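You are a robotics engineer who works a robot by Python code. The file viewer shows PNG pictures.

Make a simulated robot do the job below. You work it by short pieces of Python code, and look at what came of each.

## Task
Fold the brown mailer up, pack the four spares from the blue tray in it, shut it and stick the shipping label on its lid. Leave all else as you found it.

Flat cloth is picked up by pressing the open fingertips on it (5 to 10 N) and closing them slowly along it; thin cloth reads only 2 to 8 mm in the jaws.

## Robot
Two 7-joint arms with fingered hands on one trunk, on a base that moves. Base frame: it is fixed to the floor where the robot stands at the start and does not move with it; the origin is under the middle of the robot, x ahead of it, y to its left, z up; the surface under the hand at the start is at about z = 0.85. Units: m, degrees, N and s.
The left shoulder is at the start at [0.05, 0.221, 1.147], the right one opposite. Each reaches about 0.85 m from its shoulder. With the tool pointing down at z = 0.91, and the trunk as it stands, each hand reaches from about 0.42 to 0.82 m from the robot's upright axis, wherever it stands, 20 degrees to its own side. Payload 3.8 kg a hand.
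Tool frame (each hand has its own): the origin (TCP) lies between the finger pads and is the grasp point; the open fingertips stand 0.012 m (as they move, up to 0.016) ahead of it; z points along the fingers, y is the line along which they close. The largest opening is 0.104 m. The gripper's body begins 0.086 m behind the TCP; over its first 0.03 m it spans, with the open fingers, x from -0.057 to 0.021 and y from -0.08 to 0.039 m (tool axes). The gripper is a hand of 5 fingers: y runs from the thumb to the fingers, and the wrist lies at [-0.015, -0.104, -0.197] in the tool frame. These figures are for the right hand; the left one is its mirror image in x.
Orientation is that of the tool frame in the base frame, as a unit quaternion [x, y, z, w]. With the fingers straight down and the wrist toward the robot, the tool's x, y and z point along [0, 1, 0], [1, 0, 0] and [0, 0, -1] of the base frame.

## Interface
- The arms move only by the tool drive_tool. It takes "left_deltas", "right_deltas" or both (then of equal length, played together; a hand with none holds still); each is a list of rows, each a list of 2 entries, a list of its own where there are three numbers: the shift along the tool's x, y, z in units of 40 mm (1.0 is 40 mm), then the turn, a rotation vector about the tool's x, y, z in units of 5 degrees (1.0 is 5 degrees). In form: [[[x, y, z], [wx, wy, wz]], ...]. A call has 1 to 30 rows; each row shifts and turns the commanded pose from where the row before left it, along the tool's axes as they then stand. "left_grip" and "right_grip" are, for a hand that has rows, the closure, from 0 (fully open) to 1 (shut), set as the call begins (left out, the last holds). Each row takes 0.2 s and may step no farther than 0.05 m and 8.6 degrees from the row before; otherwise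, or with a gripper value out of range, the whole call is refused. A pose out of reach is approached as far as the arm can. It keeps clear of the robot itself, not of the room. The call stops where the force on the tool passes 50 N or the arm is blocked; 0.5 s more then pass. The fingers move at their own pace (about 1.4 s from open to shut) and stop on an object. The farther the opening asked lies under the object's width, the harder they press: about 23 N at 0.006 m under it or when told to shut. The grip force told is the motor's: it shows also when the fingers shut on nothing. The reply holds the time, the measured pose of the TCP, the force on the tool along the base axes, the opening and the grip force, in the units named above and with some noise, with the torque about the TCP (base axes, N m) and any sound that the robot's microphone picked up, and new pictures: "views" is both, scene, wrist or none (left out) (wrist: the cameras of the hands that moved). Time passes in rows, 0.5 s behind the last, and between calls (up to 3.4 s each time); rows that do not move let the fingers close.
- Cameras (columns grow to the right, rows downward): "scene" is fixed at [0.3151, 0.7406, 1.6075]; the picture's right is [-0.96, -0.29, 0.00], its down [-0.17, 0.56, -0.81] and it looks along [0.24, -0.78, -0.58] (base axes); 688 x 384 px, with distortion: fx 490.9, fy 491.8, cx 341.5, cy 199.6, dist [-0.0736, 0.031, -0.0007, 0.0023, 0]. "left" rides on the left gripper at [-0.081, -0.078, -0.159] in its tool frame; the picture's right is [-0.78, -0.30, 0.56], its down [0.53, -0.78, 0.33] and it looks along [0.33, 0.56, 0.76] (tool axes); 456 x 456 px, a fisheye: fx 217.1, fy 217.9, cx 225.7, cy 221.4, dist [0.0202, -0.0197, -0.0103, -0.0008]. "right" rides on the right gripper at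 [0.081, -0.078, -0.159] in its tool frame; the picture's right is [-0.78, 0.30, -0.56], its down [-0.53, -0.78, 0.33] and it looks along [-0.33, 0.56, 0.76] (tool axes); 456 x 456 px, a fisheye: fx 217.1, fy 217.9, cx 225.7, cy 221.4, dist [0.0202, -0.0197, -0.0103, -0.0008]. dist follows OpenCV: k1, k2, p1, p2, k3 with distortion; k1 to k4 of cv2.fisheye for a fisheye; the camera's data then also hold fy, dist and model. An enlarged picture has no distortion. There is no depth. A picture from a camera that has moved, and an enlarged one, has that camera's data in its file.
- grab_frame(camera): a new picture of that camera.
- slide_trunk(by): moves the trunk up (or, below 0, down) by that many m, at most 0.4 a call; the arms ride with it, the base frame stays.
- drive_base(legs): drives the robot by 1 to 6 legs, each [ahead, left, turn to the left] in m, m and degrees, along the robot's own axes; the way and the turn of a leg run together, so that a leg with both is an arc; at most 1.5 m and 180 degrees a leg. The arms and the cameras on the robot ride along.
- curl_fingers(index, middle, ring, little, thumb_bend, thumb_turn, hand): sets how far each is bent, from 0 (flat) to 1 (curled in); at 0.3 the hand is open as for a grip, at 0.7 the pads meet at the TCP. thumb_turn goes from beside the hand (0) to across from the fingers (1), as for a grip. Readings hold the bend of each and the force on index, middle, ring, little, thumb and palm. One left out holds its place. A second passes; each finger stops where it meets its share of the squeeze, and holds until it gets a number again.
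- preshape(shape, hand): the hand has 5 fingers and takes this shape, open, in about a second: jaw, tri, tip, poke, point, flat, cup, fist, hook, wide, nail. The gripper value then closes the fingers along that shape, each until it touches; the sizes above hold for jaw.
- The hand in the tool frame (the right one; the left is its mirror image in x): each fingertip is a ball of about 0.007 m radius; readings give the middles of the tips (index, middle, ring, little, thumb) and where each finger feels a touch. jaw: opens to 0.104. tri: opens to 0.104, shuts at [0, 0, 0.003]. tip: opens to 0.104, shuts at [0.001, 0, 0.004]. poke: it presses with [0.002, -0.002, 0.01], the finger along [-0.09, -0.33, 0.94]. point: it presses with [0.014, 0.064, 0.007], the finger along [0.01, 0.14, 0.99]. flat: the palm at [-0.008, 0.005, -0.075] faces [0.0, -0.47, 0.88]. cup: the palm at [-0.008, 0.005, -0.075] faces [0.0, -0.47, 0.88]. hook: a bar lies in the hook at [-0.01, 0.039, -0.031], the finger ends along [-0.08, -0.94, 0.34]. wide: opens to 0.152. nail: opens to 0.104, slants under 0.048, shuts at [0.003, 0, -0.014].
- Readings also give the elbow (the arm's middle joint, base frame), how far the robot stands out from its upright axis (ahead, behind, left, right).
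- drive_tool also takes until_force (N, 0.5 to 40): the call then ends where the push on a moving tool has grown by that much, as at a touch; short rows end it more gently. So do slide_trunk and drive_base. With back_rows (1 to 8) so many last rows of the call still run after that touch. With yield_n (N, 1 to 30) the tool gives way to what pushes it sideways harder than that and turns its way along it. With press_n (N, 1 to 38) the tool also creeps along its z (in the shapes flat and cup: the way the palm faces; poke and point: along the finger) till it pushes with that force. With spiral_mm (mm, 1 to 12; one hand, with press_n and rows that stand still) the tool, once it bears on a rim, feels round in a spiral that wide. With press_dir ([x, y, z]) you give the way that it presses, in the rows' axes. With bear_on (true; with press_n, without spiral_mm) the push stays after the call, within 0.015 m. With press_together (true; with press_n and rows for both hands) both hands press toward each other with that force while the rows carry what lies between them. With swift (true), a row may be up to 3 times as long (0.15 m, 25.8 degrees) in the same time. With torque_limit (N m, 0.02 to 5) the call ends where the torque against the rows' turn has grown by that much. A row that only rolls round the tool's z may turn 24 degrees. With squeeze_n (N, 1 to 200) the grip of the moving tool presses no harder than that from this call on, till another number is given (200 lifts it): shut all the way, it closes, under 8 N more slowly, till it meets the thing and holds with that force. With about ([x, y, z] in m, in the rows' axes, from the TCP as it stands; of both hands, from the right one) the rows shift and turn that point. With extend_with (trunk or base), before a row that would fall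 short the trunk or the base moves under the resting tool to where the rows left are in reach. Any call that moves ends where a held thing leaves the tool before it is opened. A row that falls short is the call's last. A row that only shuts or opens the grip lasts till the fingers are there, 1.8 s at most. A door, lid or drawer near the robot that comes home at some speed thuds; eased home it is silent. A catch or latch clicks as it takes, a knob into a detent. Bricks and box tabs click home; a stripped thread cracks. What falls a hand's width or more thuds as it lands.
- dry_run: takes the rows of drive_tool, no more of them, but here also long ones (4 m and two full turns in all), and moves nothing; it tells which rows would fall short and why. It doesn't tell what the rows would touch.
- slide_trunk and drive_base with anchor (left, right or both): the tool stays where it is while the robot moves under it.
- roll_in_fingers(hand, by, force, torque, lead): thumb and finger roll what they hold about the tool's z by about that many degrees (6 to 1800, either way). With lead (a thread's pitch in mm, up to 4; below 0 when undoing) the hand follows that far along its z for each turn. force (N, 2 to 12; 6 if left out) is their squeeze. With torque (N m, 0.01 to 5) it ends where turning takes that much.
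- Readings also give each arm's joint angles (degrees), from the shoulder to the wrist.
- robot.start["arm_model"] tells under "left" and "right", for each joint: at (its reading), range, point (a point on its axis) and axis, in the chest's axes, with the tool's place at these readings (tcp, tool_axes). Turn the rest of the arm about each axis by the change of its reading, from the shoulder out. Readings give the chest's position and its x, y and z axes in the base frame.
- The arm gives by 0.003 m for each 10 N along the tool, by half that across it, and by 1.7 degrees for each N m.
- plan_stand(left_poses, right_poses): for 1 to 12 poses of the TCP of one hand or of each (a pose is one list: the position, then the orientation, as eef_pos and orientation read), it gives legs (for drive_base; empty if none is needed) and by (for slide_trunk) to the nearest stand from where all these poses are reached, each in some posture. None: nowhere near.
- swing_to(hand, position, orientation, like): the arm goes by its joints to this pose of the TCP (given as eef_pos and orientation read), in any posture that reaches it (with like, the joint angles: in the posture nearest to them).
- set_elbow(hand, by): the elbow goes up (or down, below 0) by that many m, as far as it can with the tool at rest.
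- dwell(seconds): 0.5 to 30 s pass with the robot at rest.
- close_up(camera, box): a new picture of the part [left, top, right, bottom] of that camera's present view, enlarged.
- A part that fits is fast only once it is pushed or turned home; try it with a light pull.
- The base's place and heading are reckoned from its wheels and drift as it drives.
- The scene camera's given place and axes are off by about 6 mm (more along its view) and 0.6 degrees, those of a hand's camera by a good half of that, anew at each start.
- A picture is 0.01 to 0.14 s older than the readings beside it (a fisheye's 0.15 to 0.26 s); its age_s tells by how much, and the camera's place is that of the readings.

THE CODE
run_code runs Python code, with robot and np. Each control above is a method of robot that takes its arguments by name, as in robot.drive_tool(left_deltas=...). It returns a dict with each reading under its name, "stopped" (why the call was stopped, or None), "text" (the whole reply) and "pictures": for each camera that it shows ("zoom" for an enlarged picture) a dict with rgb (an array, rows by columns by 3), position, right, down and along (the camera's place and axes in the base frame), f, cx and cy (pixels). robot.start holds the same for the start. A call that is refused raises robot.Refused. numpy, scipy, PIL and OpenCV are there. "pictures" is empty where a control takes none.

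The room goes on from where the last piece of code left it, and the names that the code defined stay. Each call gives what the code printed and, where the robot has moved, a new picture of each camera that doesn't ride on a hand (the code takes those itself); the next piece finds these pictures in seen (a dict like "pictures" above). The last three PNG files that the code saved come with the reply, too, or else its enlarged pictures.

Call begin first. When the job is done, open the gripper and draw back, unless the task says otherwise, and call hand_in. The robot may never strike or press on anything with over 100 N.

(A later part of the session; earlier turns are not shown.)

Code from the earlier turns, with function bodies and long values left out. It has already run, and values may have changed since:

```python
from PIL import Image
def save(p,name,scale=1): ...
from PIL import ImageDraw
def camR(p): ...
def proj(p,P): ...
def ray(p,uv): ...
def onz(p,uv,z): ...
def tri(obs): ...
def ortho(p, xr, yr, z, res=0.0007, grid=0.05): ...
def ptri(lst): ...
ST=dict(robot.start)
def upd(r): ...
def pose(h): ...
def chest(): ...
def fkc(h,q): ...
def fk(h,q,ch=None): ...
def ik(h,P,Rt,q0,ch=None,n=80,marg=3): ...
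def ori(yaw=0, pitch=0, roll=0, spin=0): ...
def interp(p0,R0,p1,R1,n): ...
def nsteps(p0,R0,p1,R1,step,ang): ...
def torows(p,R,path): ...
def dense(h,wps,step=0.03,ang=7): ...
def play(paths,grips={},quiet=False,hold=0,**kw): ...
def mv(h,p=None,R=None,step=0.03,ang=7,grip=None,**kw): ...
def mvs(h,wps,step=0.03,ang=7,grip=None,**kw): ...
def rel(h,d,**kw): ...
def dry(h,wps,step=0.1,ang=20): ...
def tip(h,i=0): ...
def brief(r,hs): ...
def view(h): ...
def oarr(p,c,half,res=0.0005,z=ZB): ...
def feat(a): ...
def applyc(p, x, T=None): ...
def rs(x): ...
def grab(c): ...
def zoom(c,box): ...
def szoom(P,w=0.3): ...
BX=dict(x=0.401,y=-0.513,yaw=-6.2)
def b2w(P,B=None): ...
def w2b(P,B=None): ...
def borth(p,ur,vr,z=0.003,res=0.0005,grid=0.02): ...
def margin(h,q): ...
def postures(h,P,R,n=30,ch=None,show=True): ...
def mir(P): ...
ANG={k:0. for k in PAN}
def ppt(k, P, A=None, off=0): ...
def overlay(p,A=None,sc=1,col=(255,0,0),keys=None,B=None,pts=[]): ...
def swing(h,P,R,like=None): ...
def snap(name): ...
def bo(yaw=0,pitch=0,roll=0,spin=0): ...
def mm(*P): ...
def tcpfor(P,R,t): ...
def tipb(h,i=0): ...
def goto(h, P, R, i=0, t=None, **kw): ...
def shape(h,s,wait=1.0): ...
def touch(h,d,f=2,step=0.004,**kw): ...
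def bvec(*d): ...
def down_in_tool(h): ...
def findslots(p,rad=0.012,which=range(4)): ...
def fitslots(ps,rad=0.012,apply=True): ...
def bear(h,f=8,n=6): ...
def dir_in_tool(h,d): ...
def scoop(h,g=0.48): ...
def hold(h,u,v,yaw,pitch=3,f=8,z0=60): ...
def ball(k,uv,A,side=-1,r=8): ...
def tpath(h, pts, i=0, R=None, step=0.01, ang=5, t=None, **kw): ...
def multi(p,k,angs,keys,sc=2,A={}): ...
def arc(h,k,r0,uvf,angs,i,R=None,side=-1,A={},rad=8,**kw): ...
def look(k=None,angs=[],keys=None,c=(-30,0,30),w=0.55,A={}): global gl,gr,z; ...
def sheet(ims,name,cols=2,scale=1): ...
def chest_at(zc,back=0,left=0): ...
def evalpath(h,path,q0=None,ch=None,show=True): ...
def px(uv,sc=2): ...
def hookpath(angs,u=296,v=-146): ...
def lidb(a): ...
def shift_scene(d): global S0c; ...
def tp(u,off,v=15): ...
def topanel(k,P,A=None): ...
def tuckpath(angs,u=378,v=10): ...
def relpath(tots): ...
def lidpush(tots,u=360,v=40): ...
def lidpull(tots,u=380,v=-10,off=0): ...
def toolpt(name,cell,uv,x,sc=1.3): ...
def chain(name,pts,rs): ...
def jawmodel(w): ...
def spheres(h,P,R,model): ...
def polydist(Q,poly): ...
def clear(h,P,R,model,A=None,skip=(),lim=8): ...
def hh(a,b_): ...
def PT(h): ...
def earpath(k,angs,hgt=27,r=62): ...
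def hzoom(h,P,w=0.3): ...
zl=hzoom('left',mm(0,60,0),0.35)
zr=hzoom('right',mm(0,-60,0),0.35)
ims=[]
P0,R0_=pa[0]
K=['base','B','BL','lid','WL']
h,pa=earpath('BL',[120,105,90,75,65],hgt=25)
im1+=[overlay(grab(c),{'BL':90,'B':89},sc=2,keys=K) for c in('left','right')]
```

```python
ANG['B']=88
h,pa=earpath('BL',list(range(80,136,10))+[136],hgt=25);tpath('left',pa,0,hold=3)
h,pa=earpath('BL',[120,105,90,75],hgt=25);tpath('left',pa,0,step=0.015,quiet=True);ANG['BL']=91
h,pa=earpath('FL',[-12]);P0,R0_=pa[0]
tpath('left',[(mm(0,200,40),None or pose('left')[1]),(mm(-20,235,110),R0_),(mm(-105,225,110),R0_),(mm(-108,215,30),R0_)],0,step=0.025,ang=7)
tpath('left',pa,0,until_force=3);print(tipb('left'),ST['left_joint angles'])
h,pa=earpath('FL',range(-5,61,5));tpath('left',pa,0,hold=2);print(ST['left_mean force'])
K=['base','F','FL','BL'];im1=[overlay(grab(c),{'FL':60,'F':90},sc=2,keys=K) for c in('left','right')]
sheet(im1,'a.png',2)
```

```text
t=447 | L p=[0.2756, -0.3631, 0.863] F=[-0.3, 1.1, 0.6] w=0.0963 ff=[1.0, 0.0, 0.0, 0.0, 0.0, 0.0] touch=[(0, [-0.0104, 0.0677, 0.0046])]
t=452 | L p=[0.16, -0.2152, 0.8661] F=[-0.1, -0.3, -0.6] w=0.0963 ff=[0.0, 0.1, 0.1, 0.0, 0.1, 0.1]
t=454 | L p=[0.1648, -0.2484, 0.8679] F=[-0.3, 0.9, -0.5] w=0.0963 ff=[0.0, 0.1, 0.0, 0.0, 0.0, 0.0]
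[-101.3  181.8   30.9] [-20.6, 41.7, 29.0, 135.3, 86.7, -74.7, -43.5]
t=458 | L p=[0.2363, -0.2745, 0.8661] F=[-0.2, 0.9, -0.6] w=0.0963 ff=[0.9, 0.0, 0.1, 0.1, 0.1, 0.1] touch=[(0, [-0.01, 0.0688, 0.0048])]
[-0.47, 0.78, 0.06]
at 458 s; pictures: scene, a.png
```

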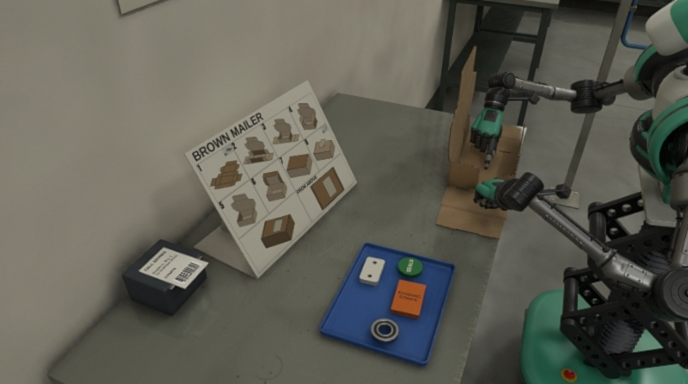

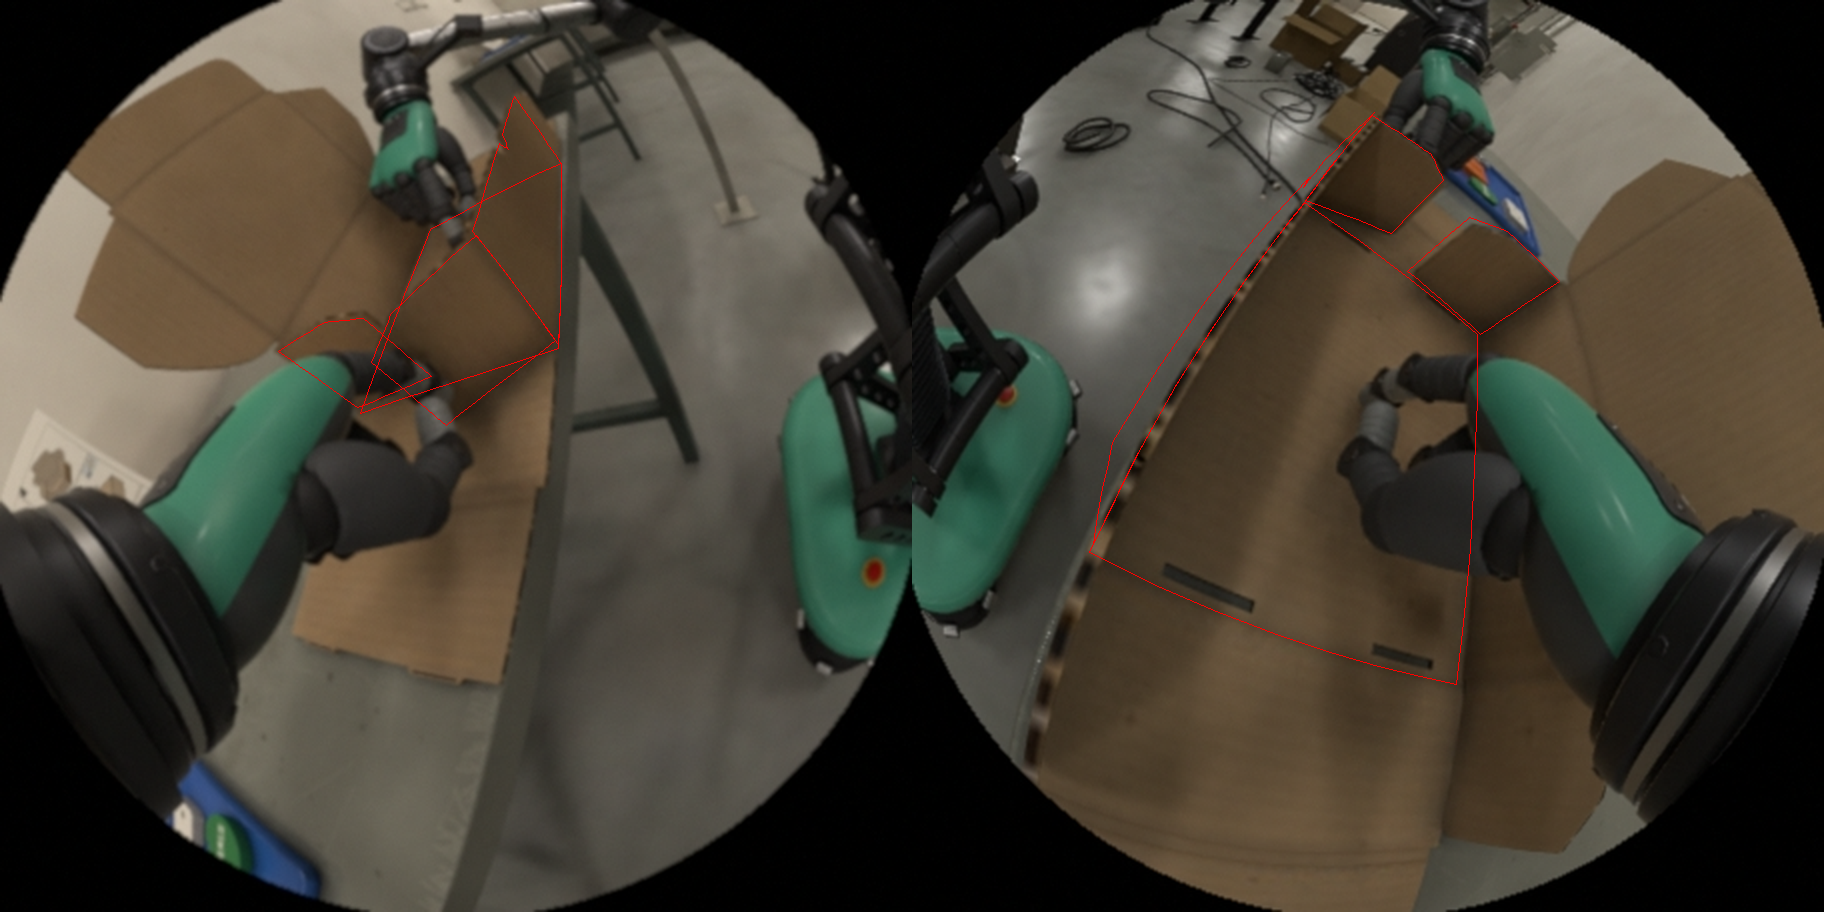

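```python
h,pa=earpath('FL',list(range(65,136,5)),hgt=25);tpath('left',pa,0,hold=5);print(ST['left_mean force'],ST['left_finger forces'])
im1=[overlay(grab(c),{'FL':135,'F':90},sc=2,keys=K) for c in('left','right')];sheet(im1,'c.png',2)
h,pa=earpath('FL',[120,105,90,75,65],hgt=25);tpath('left',pa,0,step=0.015,quiet=True)
tpath('left',[mm(-20,200,40),mm(0,200,130)],0,R=bo(-70,5),step=0.025,quiet=True)
ANG.update(FL=90,BL=94,F=91)
look(c=(0,90,40),w=0.4,keys=['base','F','FL','BL','B'])
```

```text
t=462 | L p=[0.2406, -0.3496, 0.8651] F=[0.1, 0.5, 0.1] w=0.0963 ff=[0.9, 0.1, 0.0, 0.0, 0.1, 0.1] touch=[(0, [-0.0194, 0.0676, 0.0043])]
[0.48, 0.93, -0.58] [0.9, 0.1, 0.0, 0.0, 0.1, 0.1]
at 467 s; pictures: scene, c.png, a.png, b.png
```

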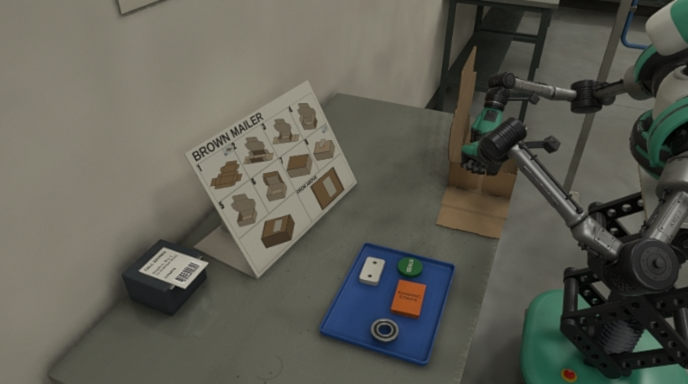

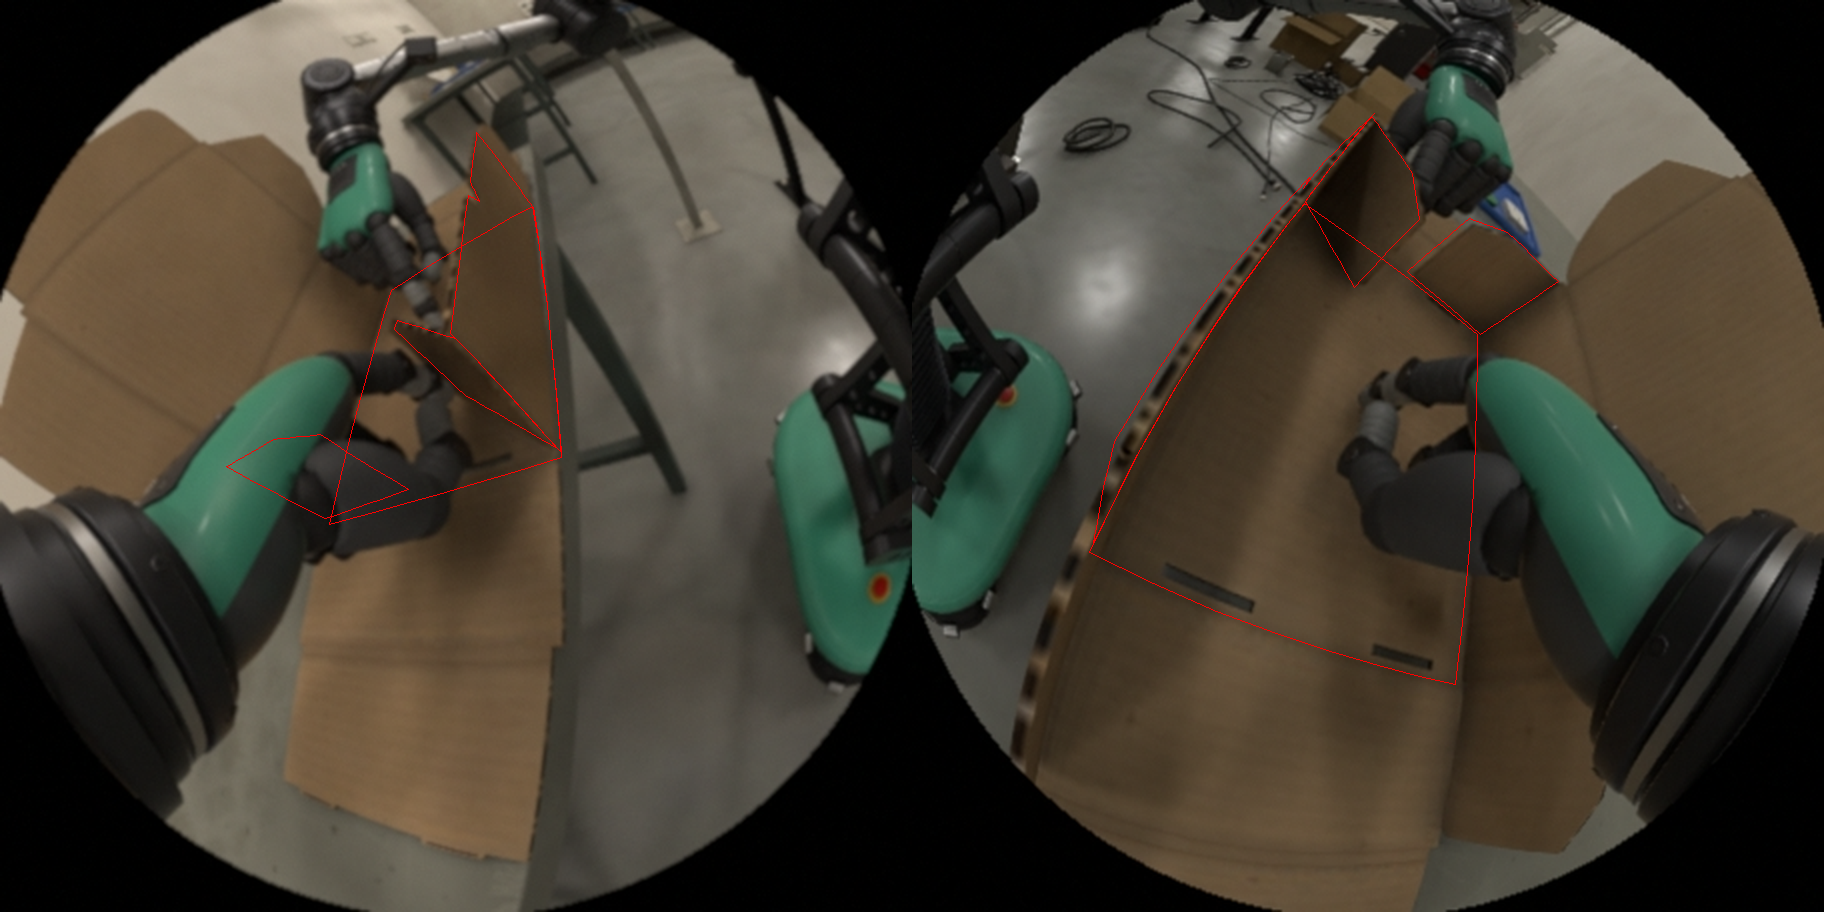

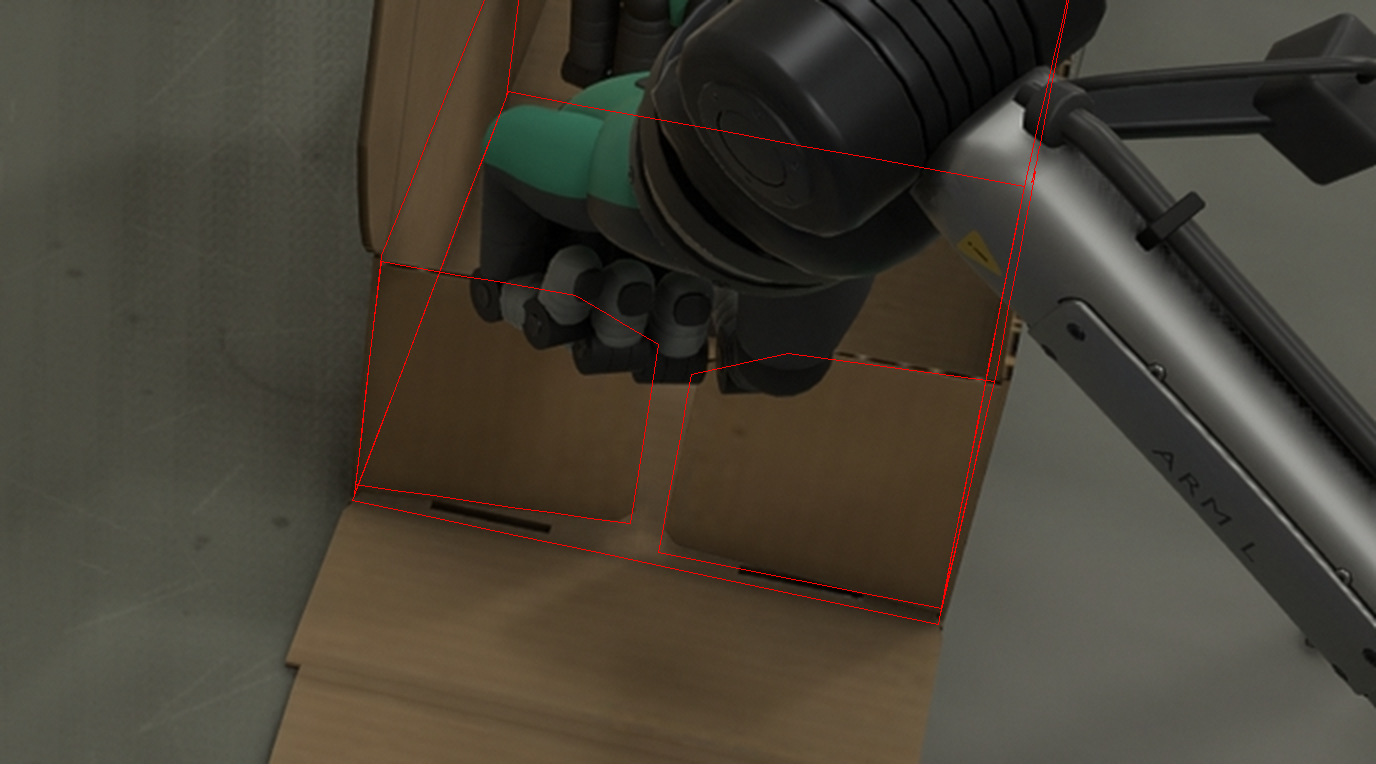

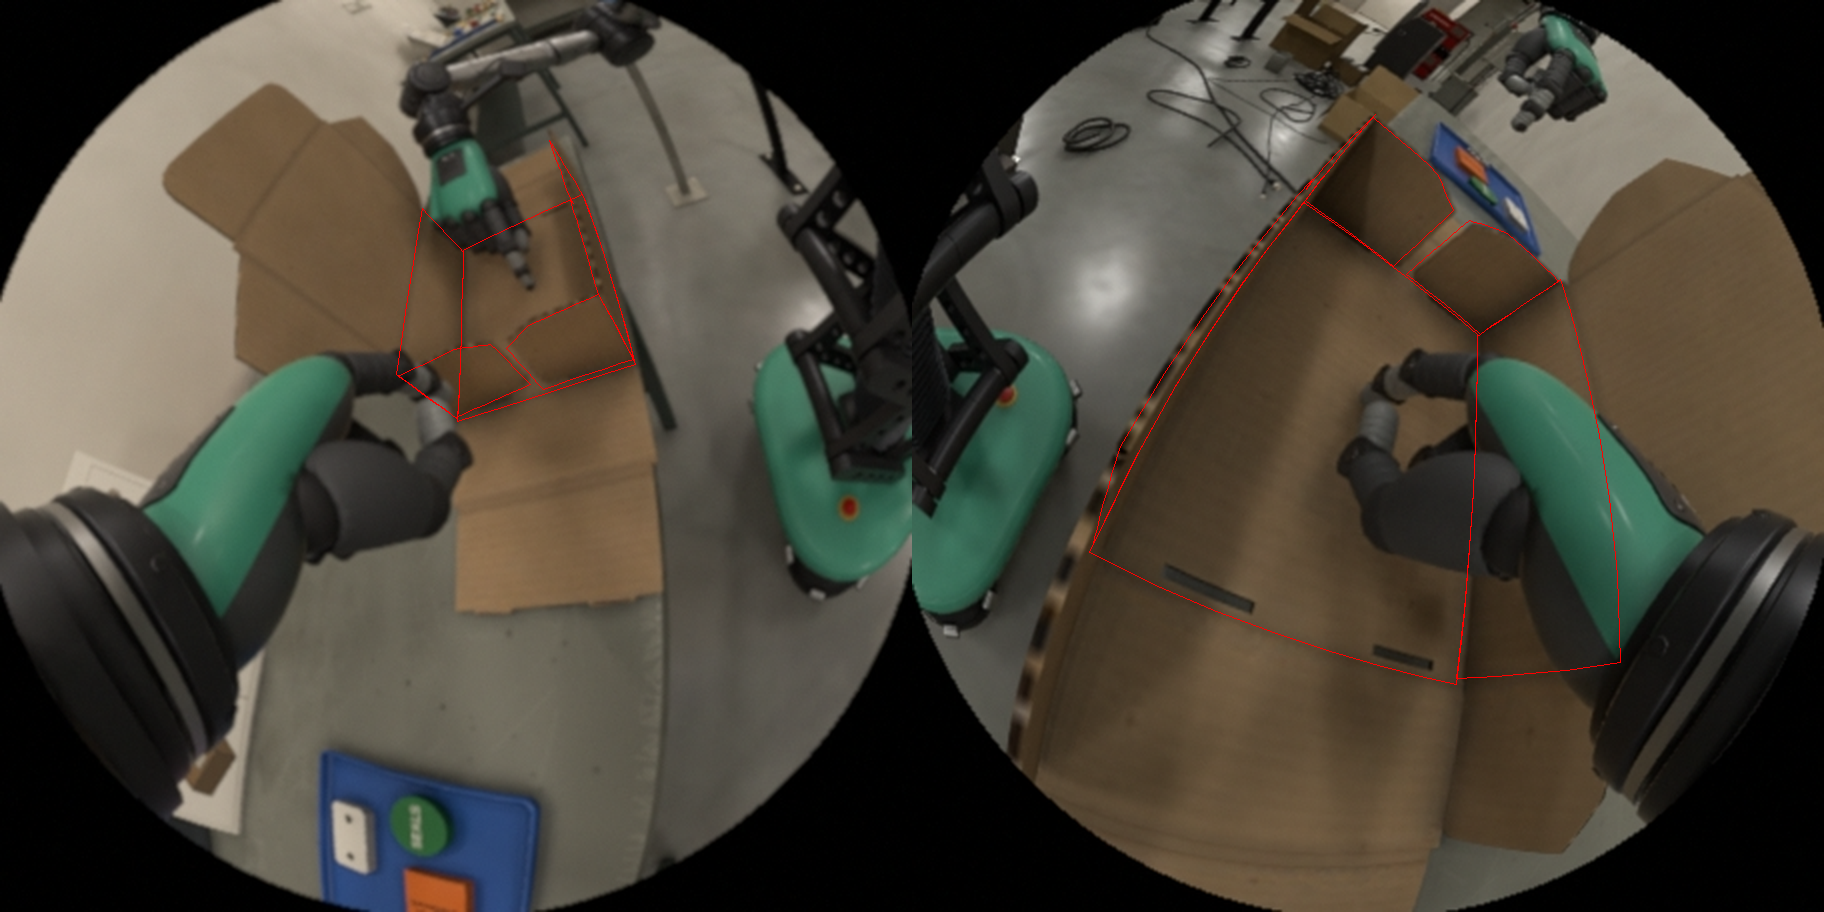

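```python
ANG.update(FL=91,BL=94,F=89.5,B=88)
rel('right',[0,0,0.03],quiet=True);tpath('right',[mm(0,-120,50),mm(0,-230,110)],0,step=0.025,quiet=True)
R=bo(-85,3);print(clear('left',tcpfor(mm(0,5,9),R,PT('left')),R,'point',lim=15))
tpath('left',[mm(-5,5,120)],0,R,step=0.03,quiet=True);hold('left',-2,5,-85,f=12,z0=60)
h,pa=earpath('BR',[-12]);P0,R0_=pa[0]
tpath('right',[(mm(100,-235,110),R0_),(mm(105,-225,30),R0_)],0,step=0.025,ang=7)
tpath('right',pa,0,until_force=3);print(tipb('right'),ST['right_joint angles'])
h,pa=earpath('BR',range(-5,61,5));tpath('right',pa,0,hold=2);print(ST['right_mean force'])
K=['base','F','FR','BR','B'];sheet([overlay(grab(c),{'BR':60,'B':89},sc=2,keys=K) for c in('left','right')],'a.png',2)
```

```text
!! off by 0.0062 m 0.0 deg [51.5, 36.3, -40.2, 102.4, 82.0, -80.0, -40.6]
['base-idxE -1', 'BL-thumb0 14', 'table-idxE 2']
t=476 | L p=[0.2761, -0.4299, 0.8546] F=[0.2, -0.7, 1.2] w=0.0 ff=[1.3, 0.1, 0.0, 0.0, 0.1, 0.0] touch=[(0, [-0.0147, 0.063, 0.0048])] || stopped in row 4 (left hand): the force on the tool changed by as much as was asked; the commanded pose now lies on the row's line, as far along as the tool got
t=478 | L p=[0.2763, -0.4295, 0.8527] F=[-0.2, 2.4, 9.5] w=0.0 ff=[10.5, 0.1, 0.1, 0.0, 0.0, 0.0] touch=[(0, [-0.0143, 0.065, 0.0054])]
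hold [-4.2  5.7  6.7]
t=481 | R p=[0.3705, -0.7917, 0.8639] F=[-1.2, -0.3, -0.4] w=0.0 ff=[0.0, 0.0, 0.0, 0.0, 0.0, 0.1]
t=483 | R p=[0.3728, -0.7473, 0.8656] F=[0.6, -0.2, -0.2] w=0.0 ff=[0.1, 0.1, 0.0, 0.0, 0.0, 0.0]
[ 103.4 -180.7   29.3] [72.3, 26.4, -33.1, 38.0, 90.2, -101.1, -93.7]
t=487 | R p=[0.288, -0.7247, 0.866] F=[-0.3, -1.7, -0.3] w=0.0 ff=[1.0, 0.0, 0.0, 0.0, 0.0, 0.0] touch=[(0, [0.0188, 0.0705, 0.004])]
[-0.19, -0.86, -0.19]
at 487 s; pictures: scene, a.png
```

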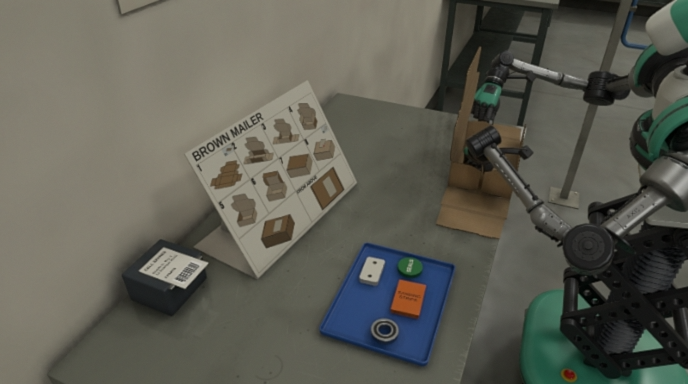

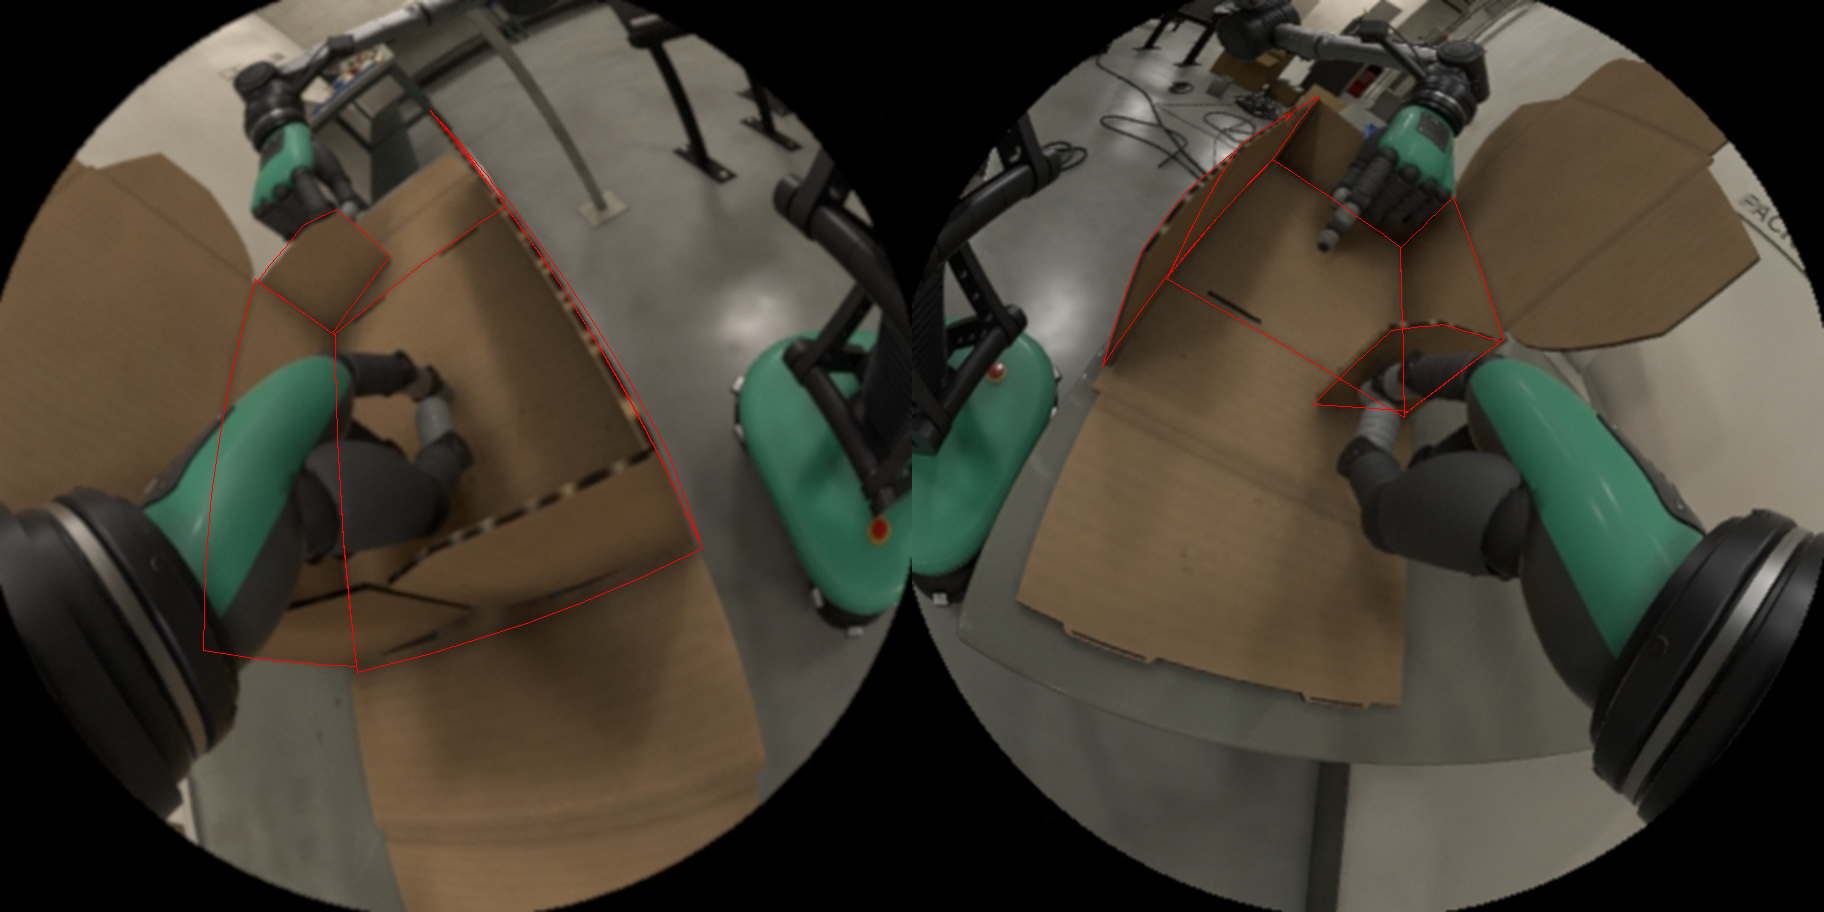

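```python
h,pa=earpath('BR',list(range(65,136,5)),hgt=25);tpath('right',pa,0,hold=5);print(ST['right_mean force'])
im1=[overlay(grab('left'),{'BR':135,'B':89},sc=2,keys=K)]
h,pa=earpath('BR',[120,105,90,75],hgt=25);tpath('right',pa,0,step=0.015,quiet=True);ANG['BR']=91
h,pa=earpath('FR',[-12]);P0,R0_=pa[0]
tpath('right',[(mm(0,-200,40),pose('right')[1]),(mm(-20,-235,110),R0_),(mm(-105,-225,110),R0_),(mm(-108,-215,30),R0_)],0,step=0.025,ang=7)
tpath('right',pa,0,until_force=3);print(tipb('right'),ST['right_joint angles'])
h,pa=earpath('FR',list(range(-5,61,5)));tpath('right',pa,0);im1.append(overlay(grab('left'),{'FR':60,'B':89},sc=2,keys=K))
sheet(im1,'a.png',2)
```

```text
t=491 | R p=[0.2539, -0.6364, 0.8639] F=[0.4, -0.2, -0.5] w=0.0959 ff=[1.1, 0.1, 0.1, 0.0, 0.0, 0.0] touch=[(0, [0.0091, 0.0692, 0.0054])]
[-0.51, -1.3, 0.12]
t=496 | R p=[0.1189, -0.7662, 0.8695] F=[0.3, -0.3, -0.3] w=0.0959 ff=[0.1, 0.0, 0.0, 0.1, 0.0, 0.0]
t=498 | R p=[0.1292, -0.727, 0.8652] F=[-0.7, 0.2, 0.2] w=0.0959 ff=[0.0, 0.1, 0.0, 0.0, 0.1, 0.0]
[-102.2 -178.5   27.9] [-21.5, 49.7, 25.5, 133.8, 89.6, -67.9, -43.5]
t=502 | R p=[0.2047, -0.7165, 0.8649] F=[-1.2, 0.4, -0.3] w=0.0959 ff=[0.8, 0.0, 0.1, 0.0, 0.0, 0.0] touch=[(0, [0.0101, 0.0688, 0.0054])]
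at 502 s; pictures: scene, a.png
```

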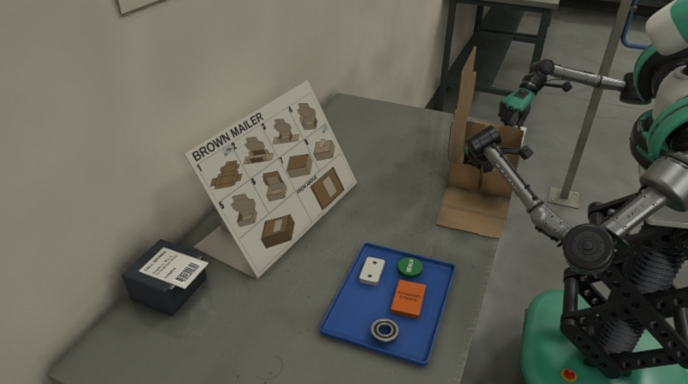

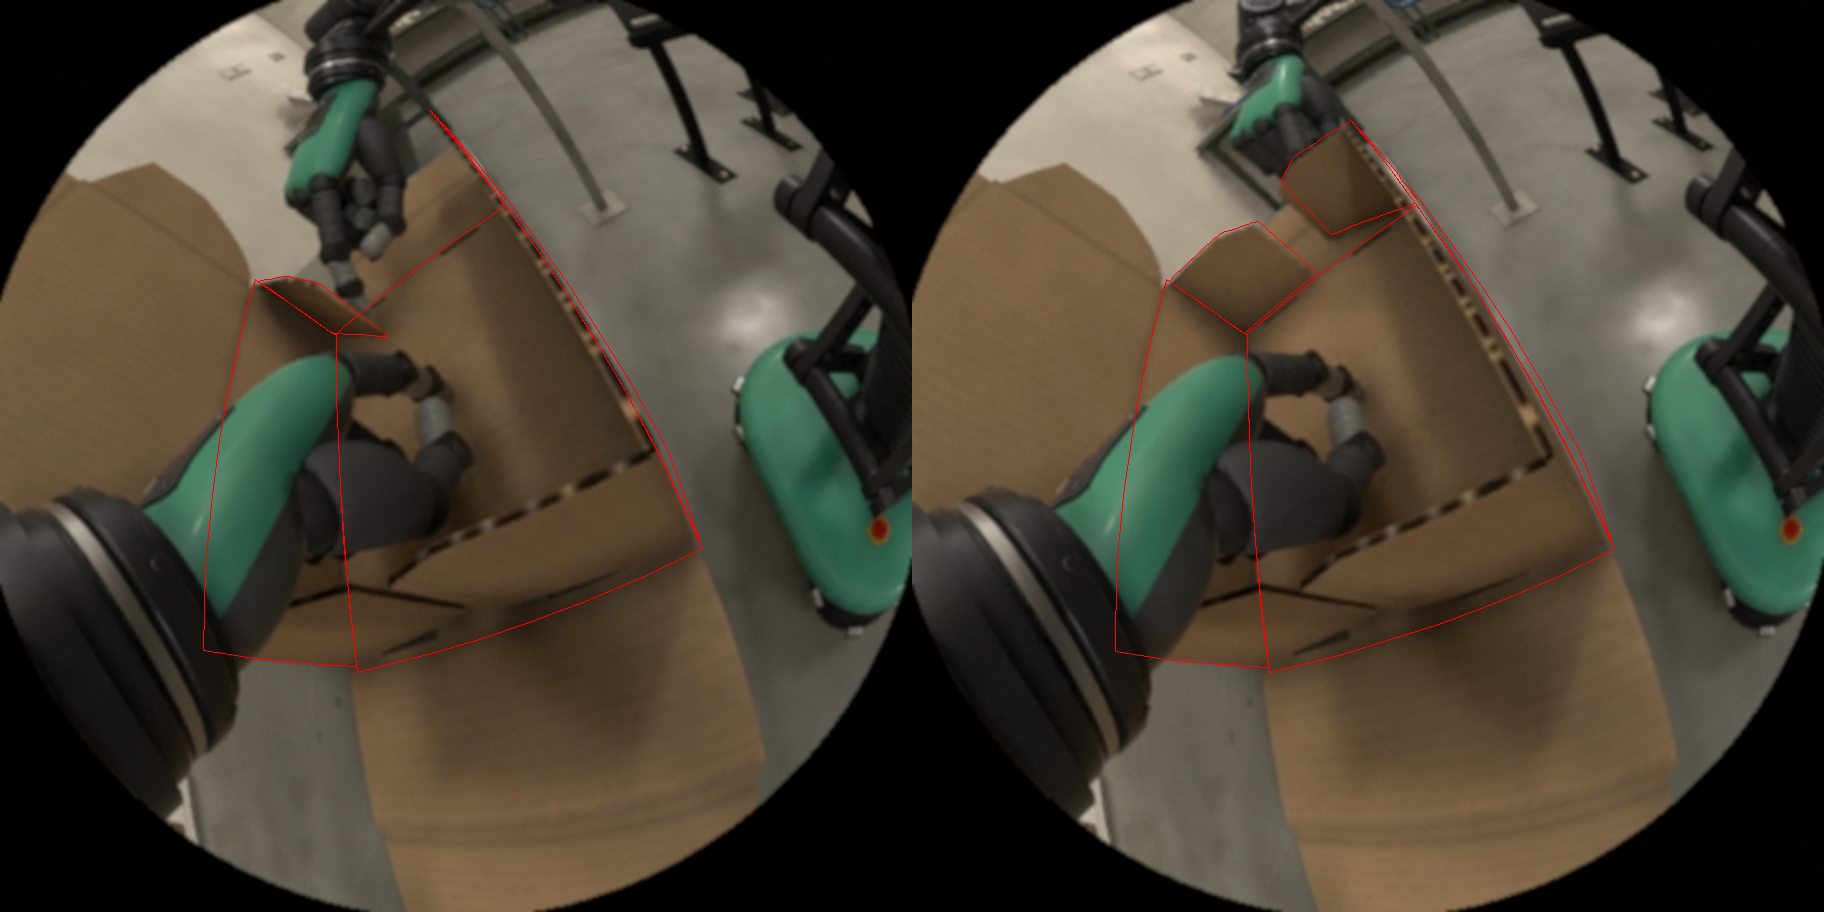

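```python
h,pa=earpath('FR',list(range(65,136,5)),hgt=25);tpath('right',pa,0,hold=5);print(ST['right_mean force'])
h,pa=earpath('FR',[120,105,90,75,65],hgt=25);tpath('right',pa,0,step=0.015,quiet=True)
tpath('right',[mm(-20,-200,40),mm(0,-190,110)],0,R=bo(70,5),step=0.025,quiet=True)
ANG.update(FR=91,BR=93)
tpath('right',[mm(20,-60,130)],0,R=bo(80,-8),step=0.025,quiet=False) if False else None
look(c=(0,-90,40),w=0.4,keys=['base','F','FR','BR','B'])
```

```text
t=506 | R p=[0.2194, -0.6423, 0.8649] F=[0.2, -0.6, 0.8] w=0.0959 ff=[1.0, 0.1, 0.0, 0.1, 0.0, 0.0] touch=[(0, [0.0177, 0.068, 0.005])]
[0.47, -0.67, 0.11]
at 510 s; pictures: scene, a.png, b.png
```

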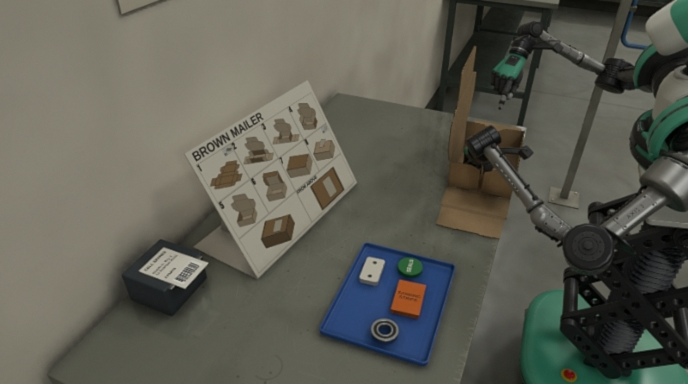

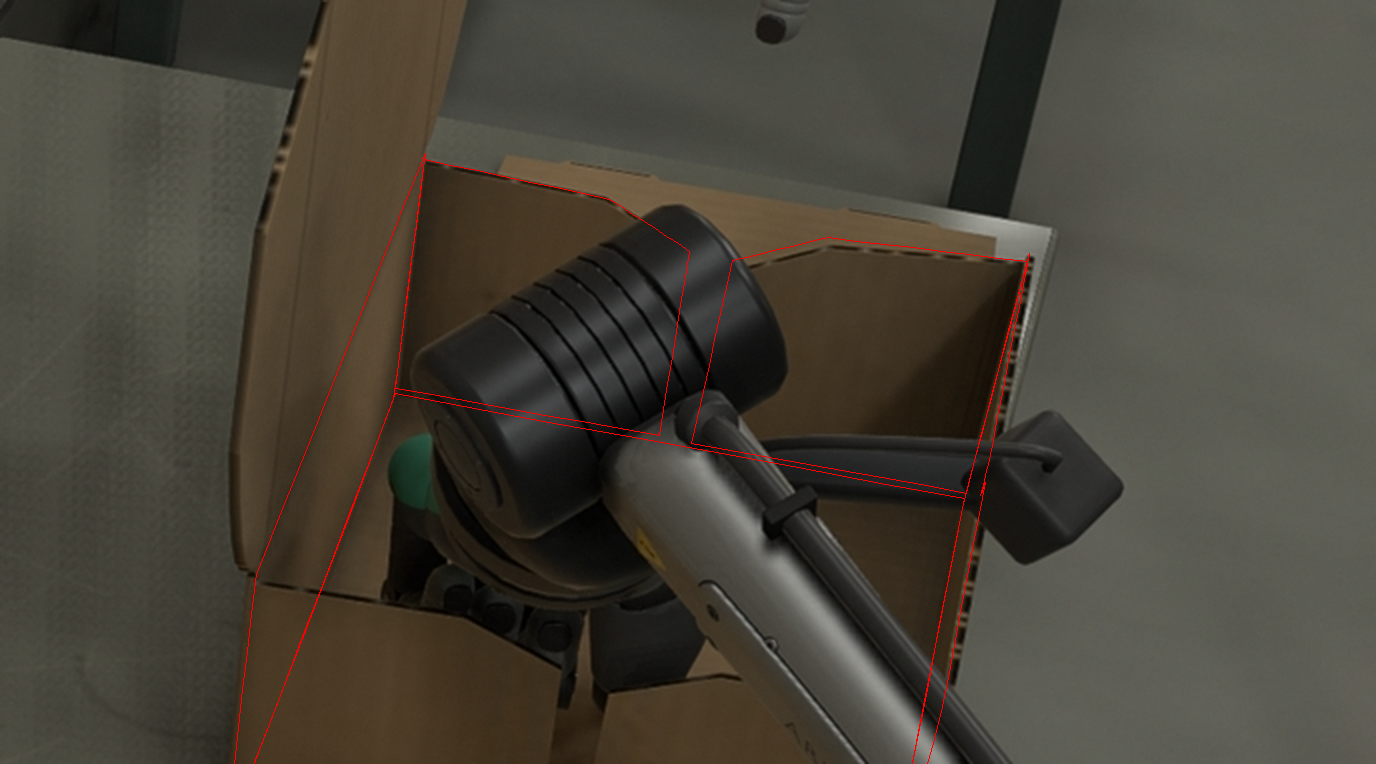

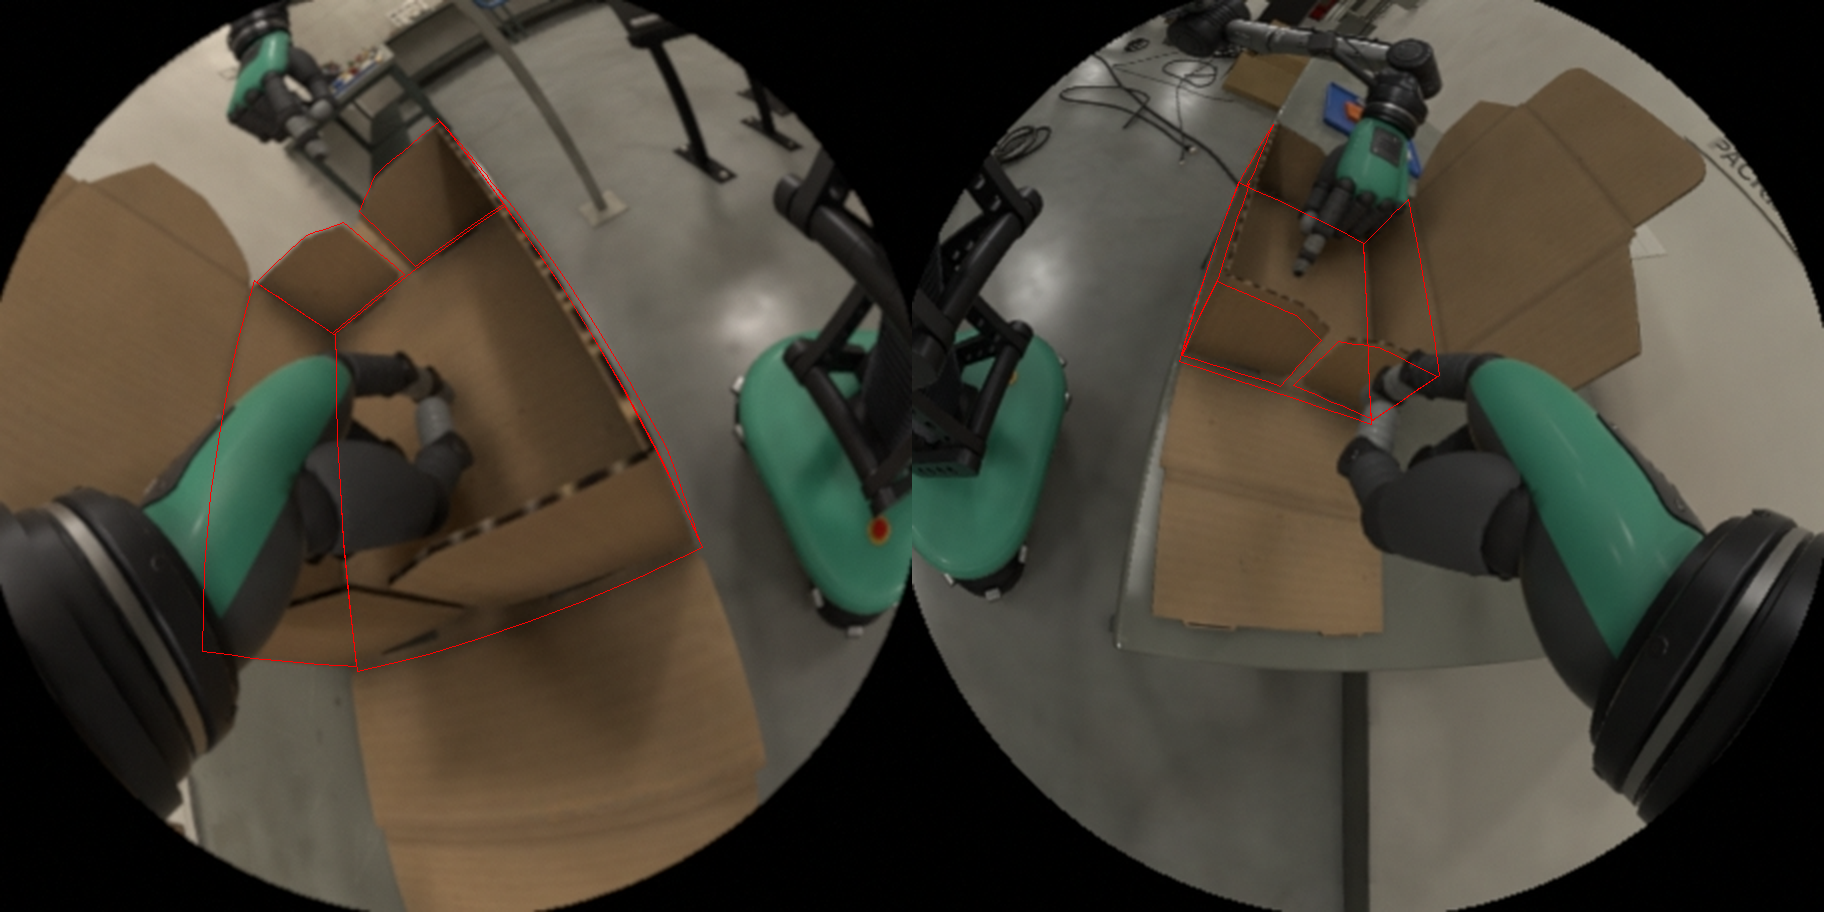

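```python
ANG.update(FR=92,BR=95,F=90,B=88.5)
def sideA(s,a,b=0):
    k='L' if s>0 else 'R';return {k+'1':a,k+'2':b/2,k+'3':b/2}
def TH(h): return np.array([0,-0.0345,-0.0106])
def scooppath(s,angs):
    k='L' if s>0 else 'R';out=[]
    for a,b in angs:
        u=np.interp(a,[0,12,30],[-67,-67,0]);r=np.interp(a,[0,30],[282,279])
        out.append((ball(k+'3',(u,s*r),sideA(s,a,b),-1,8),bo(-s*np.interp(a,[0,12,30],[60,60,88]),np.interp(a+b,[0,40,90,180],[12,12,15,10]))))
    return out
def pinchpose(s,phi,zt,r=62,L1=90):
    # phi: fold of the inner wall against the outer one (180 = home); zt: the thumb's height on the outer wall
    k='L' if s>0 else 'R';A=sideA(s,L1,phi)
    f=ppt(k+'3',(0,s*(213+r)),A,-8.5)*1000;t=ppt(k+'1',(0,s*(125+zt)),A,-9.5)*1000
    d=f-t;w=np.linalg.norm(d)-15;pitch=np.degrees(np.arctan2(d[2],-s*d[1]));R=bo(-s*90,pitch)
    c=t+d/np.linalg.norm(d)*(w/2+8)
    return b2w(c/1000+[-0.012,0,0])-R.apply([0,0,0.003]),R,w,pitch,A
B0=dict(BX);d=bvec(-32,0,0);BX['x']+=d[0];BX['y']+=d[1]
for s,h,oh in((1,'left','right'),(-1,'right','left')):
    Rh=bo(s*85,3);PH=tcpfor(mm(-2,-s*12,9),Rh,PT(oh));k='L' if s>0 else 'R'
    angs=[(0,0),(12,4),(30,14),(60,18),(90,20),(90,55),(90,90)];pa=scooppath(s,angs)
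    evalpath(h,[(tcpfor(P,R,TH(h)),R) for P,R in pa])
    if s>0:
        for (a,b_),(P,R) in zip(angs,pa):T=tcpfor(P,R,TH(h));print(a,b_,clear(h,T,R,'scoop',sideA(s,a,b_),skip=[(k+'3','thumbE')]),hh((h,T,R,'scoop'),(oh,PH,Rh,'point')))
    pp=[pinchpose(s,phi,zt) for phi,zt in((55,48),(75,45),(90,42),(110,40),(130,38),(150,34),(165,32),(180,30))]
    evalpath(h,[(p[0],p[1]) for p in pp]);evalpath(oh,[(PH,Rh)])
    if s>0:
        for T,R,w,pt,A in pp:print(round(A['L2']*2),'w',round(w),'pitch',round(pt),(w2b(T)*1000).round(),clear(h,T,R,jawmodel(w),A,lim=5),hh((h,T,R,jawmodel(w)),(oh,PH,Rh,'point')))
BX.update(B0)
```

```text
maxerr 0.000 minmargin 15 first [-25.  63.  22. 126.  97. -54. -47.] last [ 58.  40. -44. 112.  89. -74. -30.] err 
0 0 ['L3-thumb2 -1', 'table-thumb2 -16'] idx1/idxE 232
12 4 ['L3-thumb2 1'] idx1/idxE 235
30 14 ['L3-thumb2 4'] mid1/idx1 218
60 18 ['L3-thumb2 5'] mid1/idx0 188
90 20 ['L3-thumb2 5'] mid1/palm0 128
90 55 ['L3-thumb2 3'] mid1/palm0 84
90 90 ['L3-thumb2 0'] mid1/mid0 44
  maxerr 0.000 minmargin 15 first [ 17.  36.  -5. 105. 125. -76. -73.] last [  59.   39.  -50.  113.   72. -100.  -29.] err 
  maxerr 0.000 minmargin 35 first [ 43.  38. -37. 109.  79. -80. -40.] last [ 43.  38. -37. 109.  79. -80. -40.] err 
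55 w 86 pitch 54 [-12. 107.  92.] ['FL-thumbE 4', 'L1-thumbE -0', 'L3-midE -0'] midE/idx0 114
75 w 82 pitch 42 [-12. 100.  82.] ['FL-thumbE 4', 'L1-thumbE -0', 'L3-idxE -0'] midE/idx0 93
90 w 78 pitch 34 [-12.  97.  72.] ['FL-thumbE 4', 'L1-thumbE -0', 'L3-idxE 0'] midE/idx1 81
110 w 68 pitch 22 [-12.  97.  60.] ['FL-thumbE 4', 'L1-thumbE 0', 'L3-idxE 0'] midE/idx1 72
130 w 55 pitch 10 [-12. 100.  49.] ['FL-thumbE 4', 'L1-thumbE -0', 'L3-idxE -0'] midE/idx2 72
150 w 40 pitch -1 [-12. 106.  38.] ['FL-thumbE 4', 'L1-thumbE -0', 'L3-idxE 0'] mid2/idx2 78
165 w 27 pitch -11 [-12. 113.  32.] ['FL-thumbE 4', 'L1-thumbE -0', 'L2-thumb1 3', 'L3-idxE 0'] mid1/idx1 84
180 w 13 pitch -24 [-12. 120.  28.] ['FL-thumb1 2', 'BL-ringE 1', 'L1-thumb1 -4', 'L2-thumb1 -4', 'L3-idxE 0'] mid0/idx1 80
  maxerr 0.000 minmargin 17 first [-14.  57.  15. 124.  93. -61. -47.] last [ 57.  36. -43. 110.  88. -77. -32.] err 
  maxerr 0.000 minmargin 14 first [ 20.  33.  -7. 102. 123. -78. -73.] last [  59.   37.  -50.  111.   71. -101.  -31.] err 
  maxerr 0.000 minmargin 33 first [ 41.  39. -34. 111.  78. -80. -38.] last [ 41.  39. -34. 111.  78. -80. -38.] err
at 510 s; pictures: none, as the robot has not moved
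```

```python
def unhold(h,dz=0.11):
    p,R=pose(h);play({h:interp(p,R,p+[0,0,0.02],R,3)},quiet=True);rel(h,[0,0,dz-0.02],quiet=True)
unhold('left',0.12)
play({'left':dense('left',[(mm(0,200,130),bo(-50,0)),(mm(20,250,90),bo(-15,-10))]),'right':dense('right',[(mm(0,-220,120),bo(50,0)),(mm(20,-250,90),bo(15,-10))])})
shape('left','nail',0);shape('right','nail',0.5)
play({'left':[],'right':[]},{'left':0.56,'right':0.56},hold=8,quiet=True)
z=szoom(mm(0,50,0),0.7)
sheet([borth(p,(-0.16,0.12),(-0.34,0.34),0.0,0.0008,0.02) for p in(z,grab('left'),grab('right'))],'a.png',1)
for h,s in(('left',1),('right',-1)):
    R=bo(-s*10,-10);print(clear(h,tcpfor(mm(95,s*255,8),R,[0,0.03,-0.014]),R,'scoop',skip=[('table',None)],lim=15))
```

```text
t=516 | L p=[0.3037, -0.2488, 0.9378] F=[0.2, 0.2, 0.2] w=0.0 ff=[0.1, 0.0, 0.0, 0.0, 0.1, 0.0] | R p=[0.2671, -0.7504, 0.9392] F=[0.2, -0.5, -0.7] w=0.0959 ff=[0.1, 0.0, 0.0, 0.1, 0.0, 0.0]
['L3-thumbE 5']
['R3-thumbE 5']
at 521 s; pictures: scene, a.png
```

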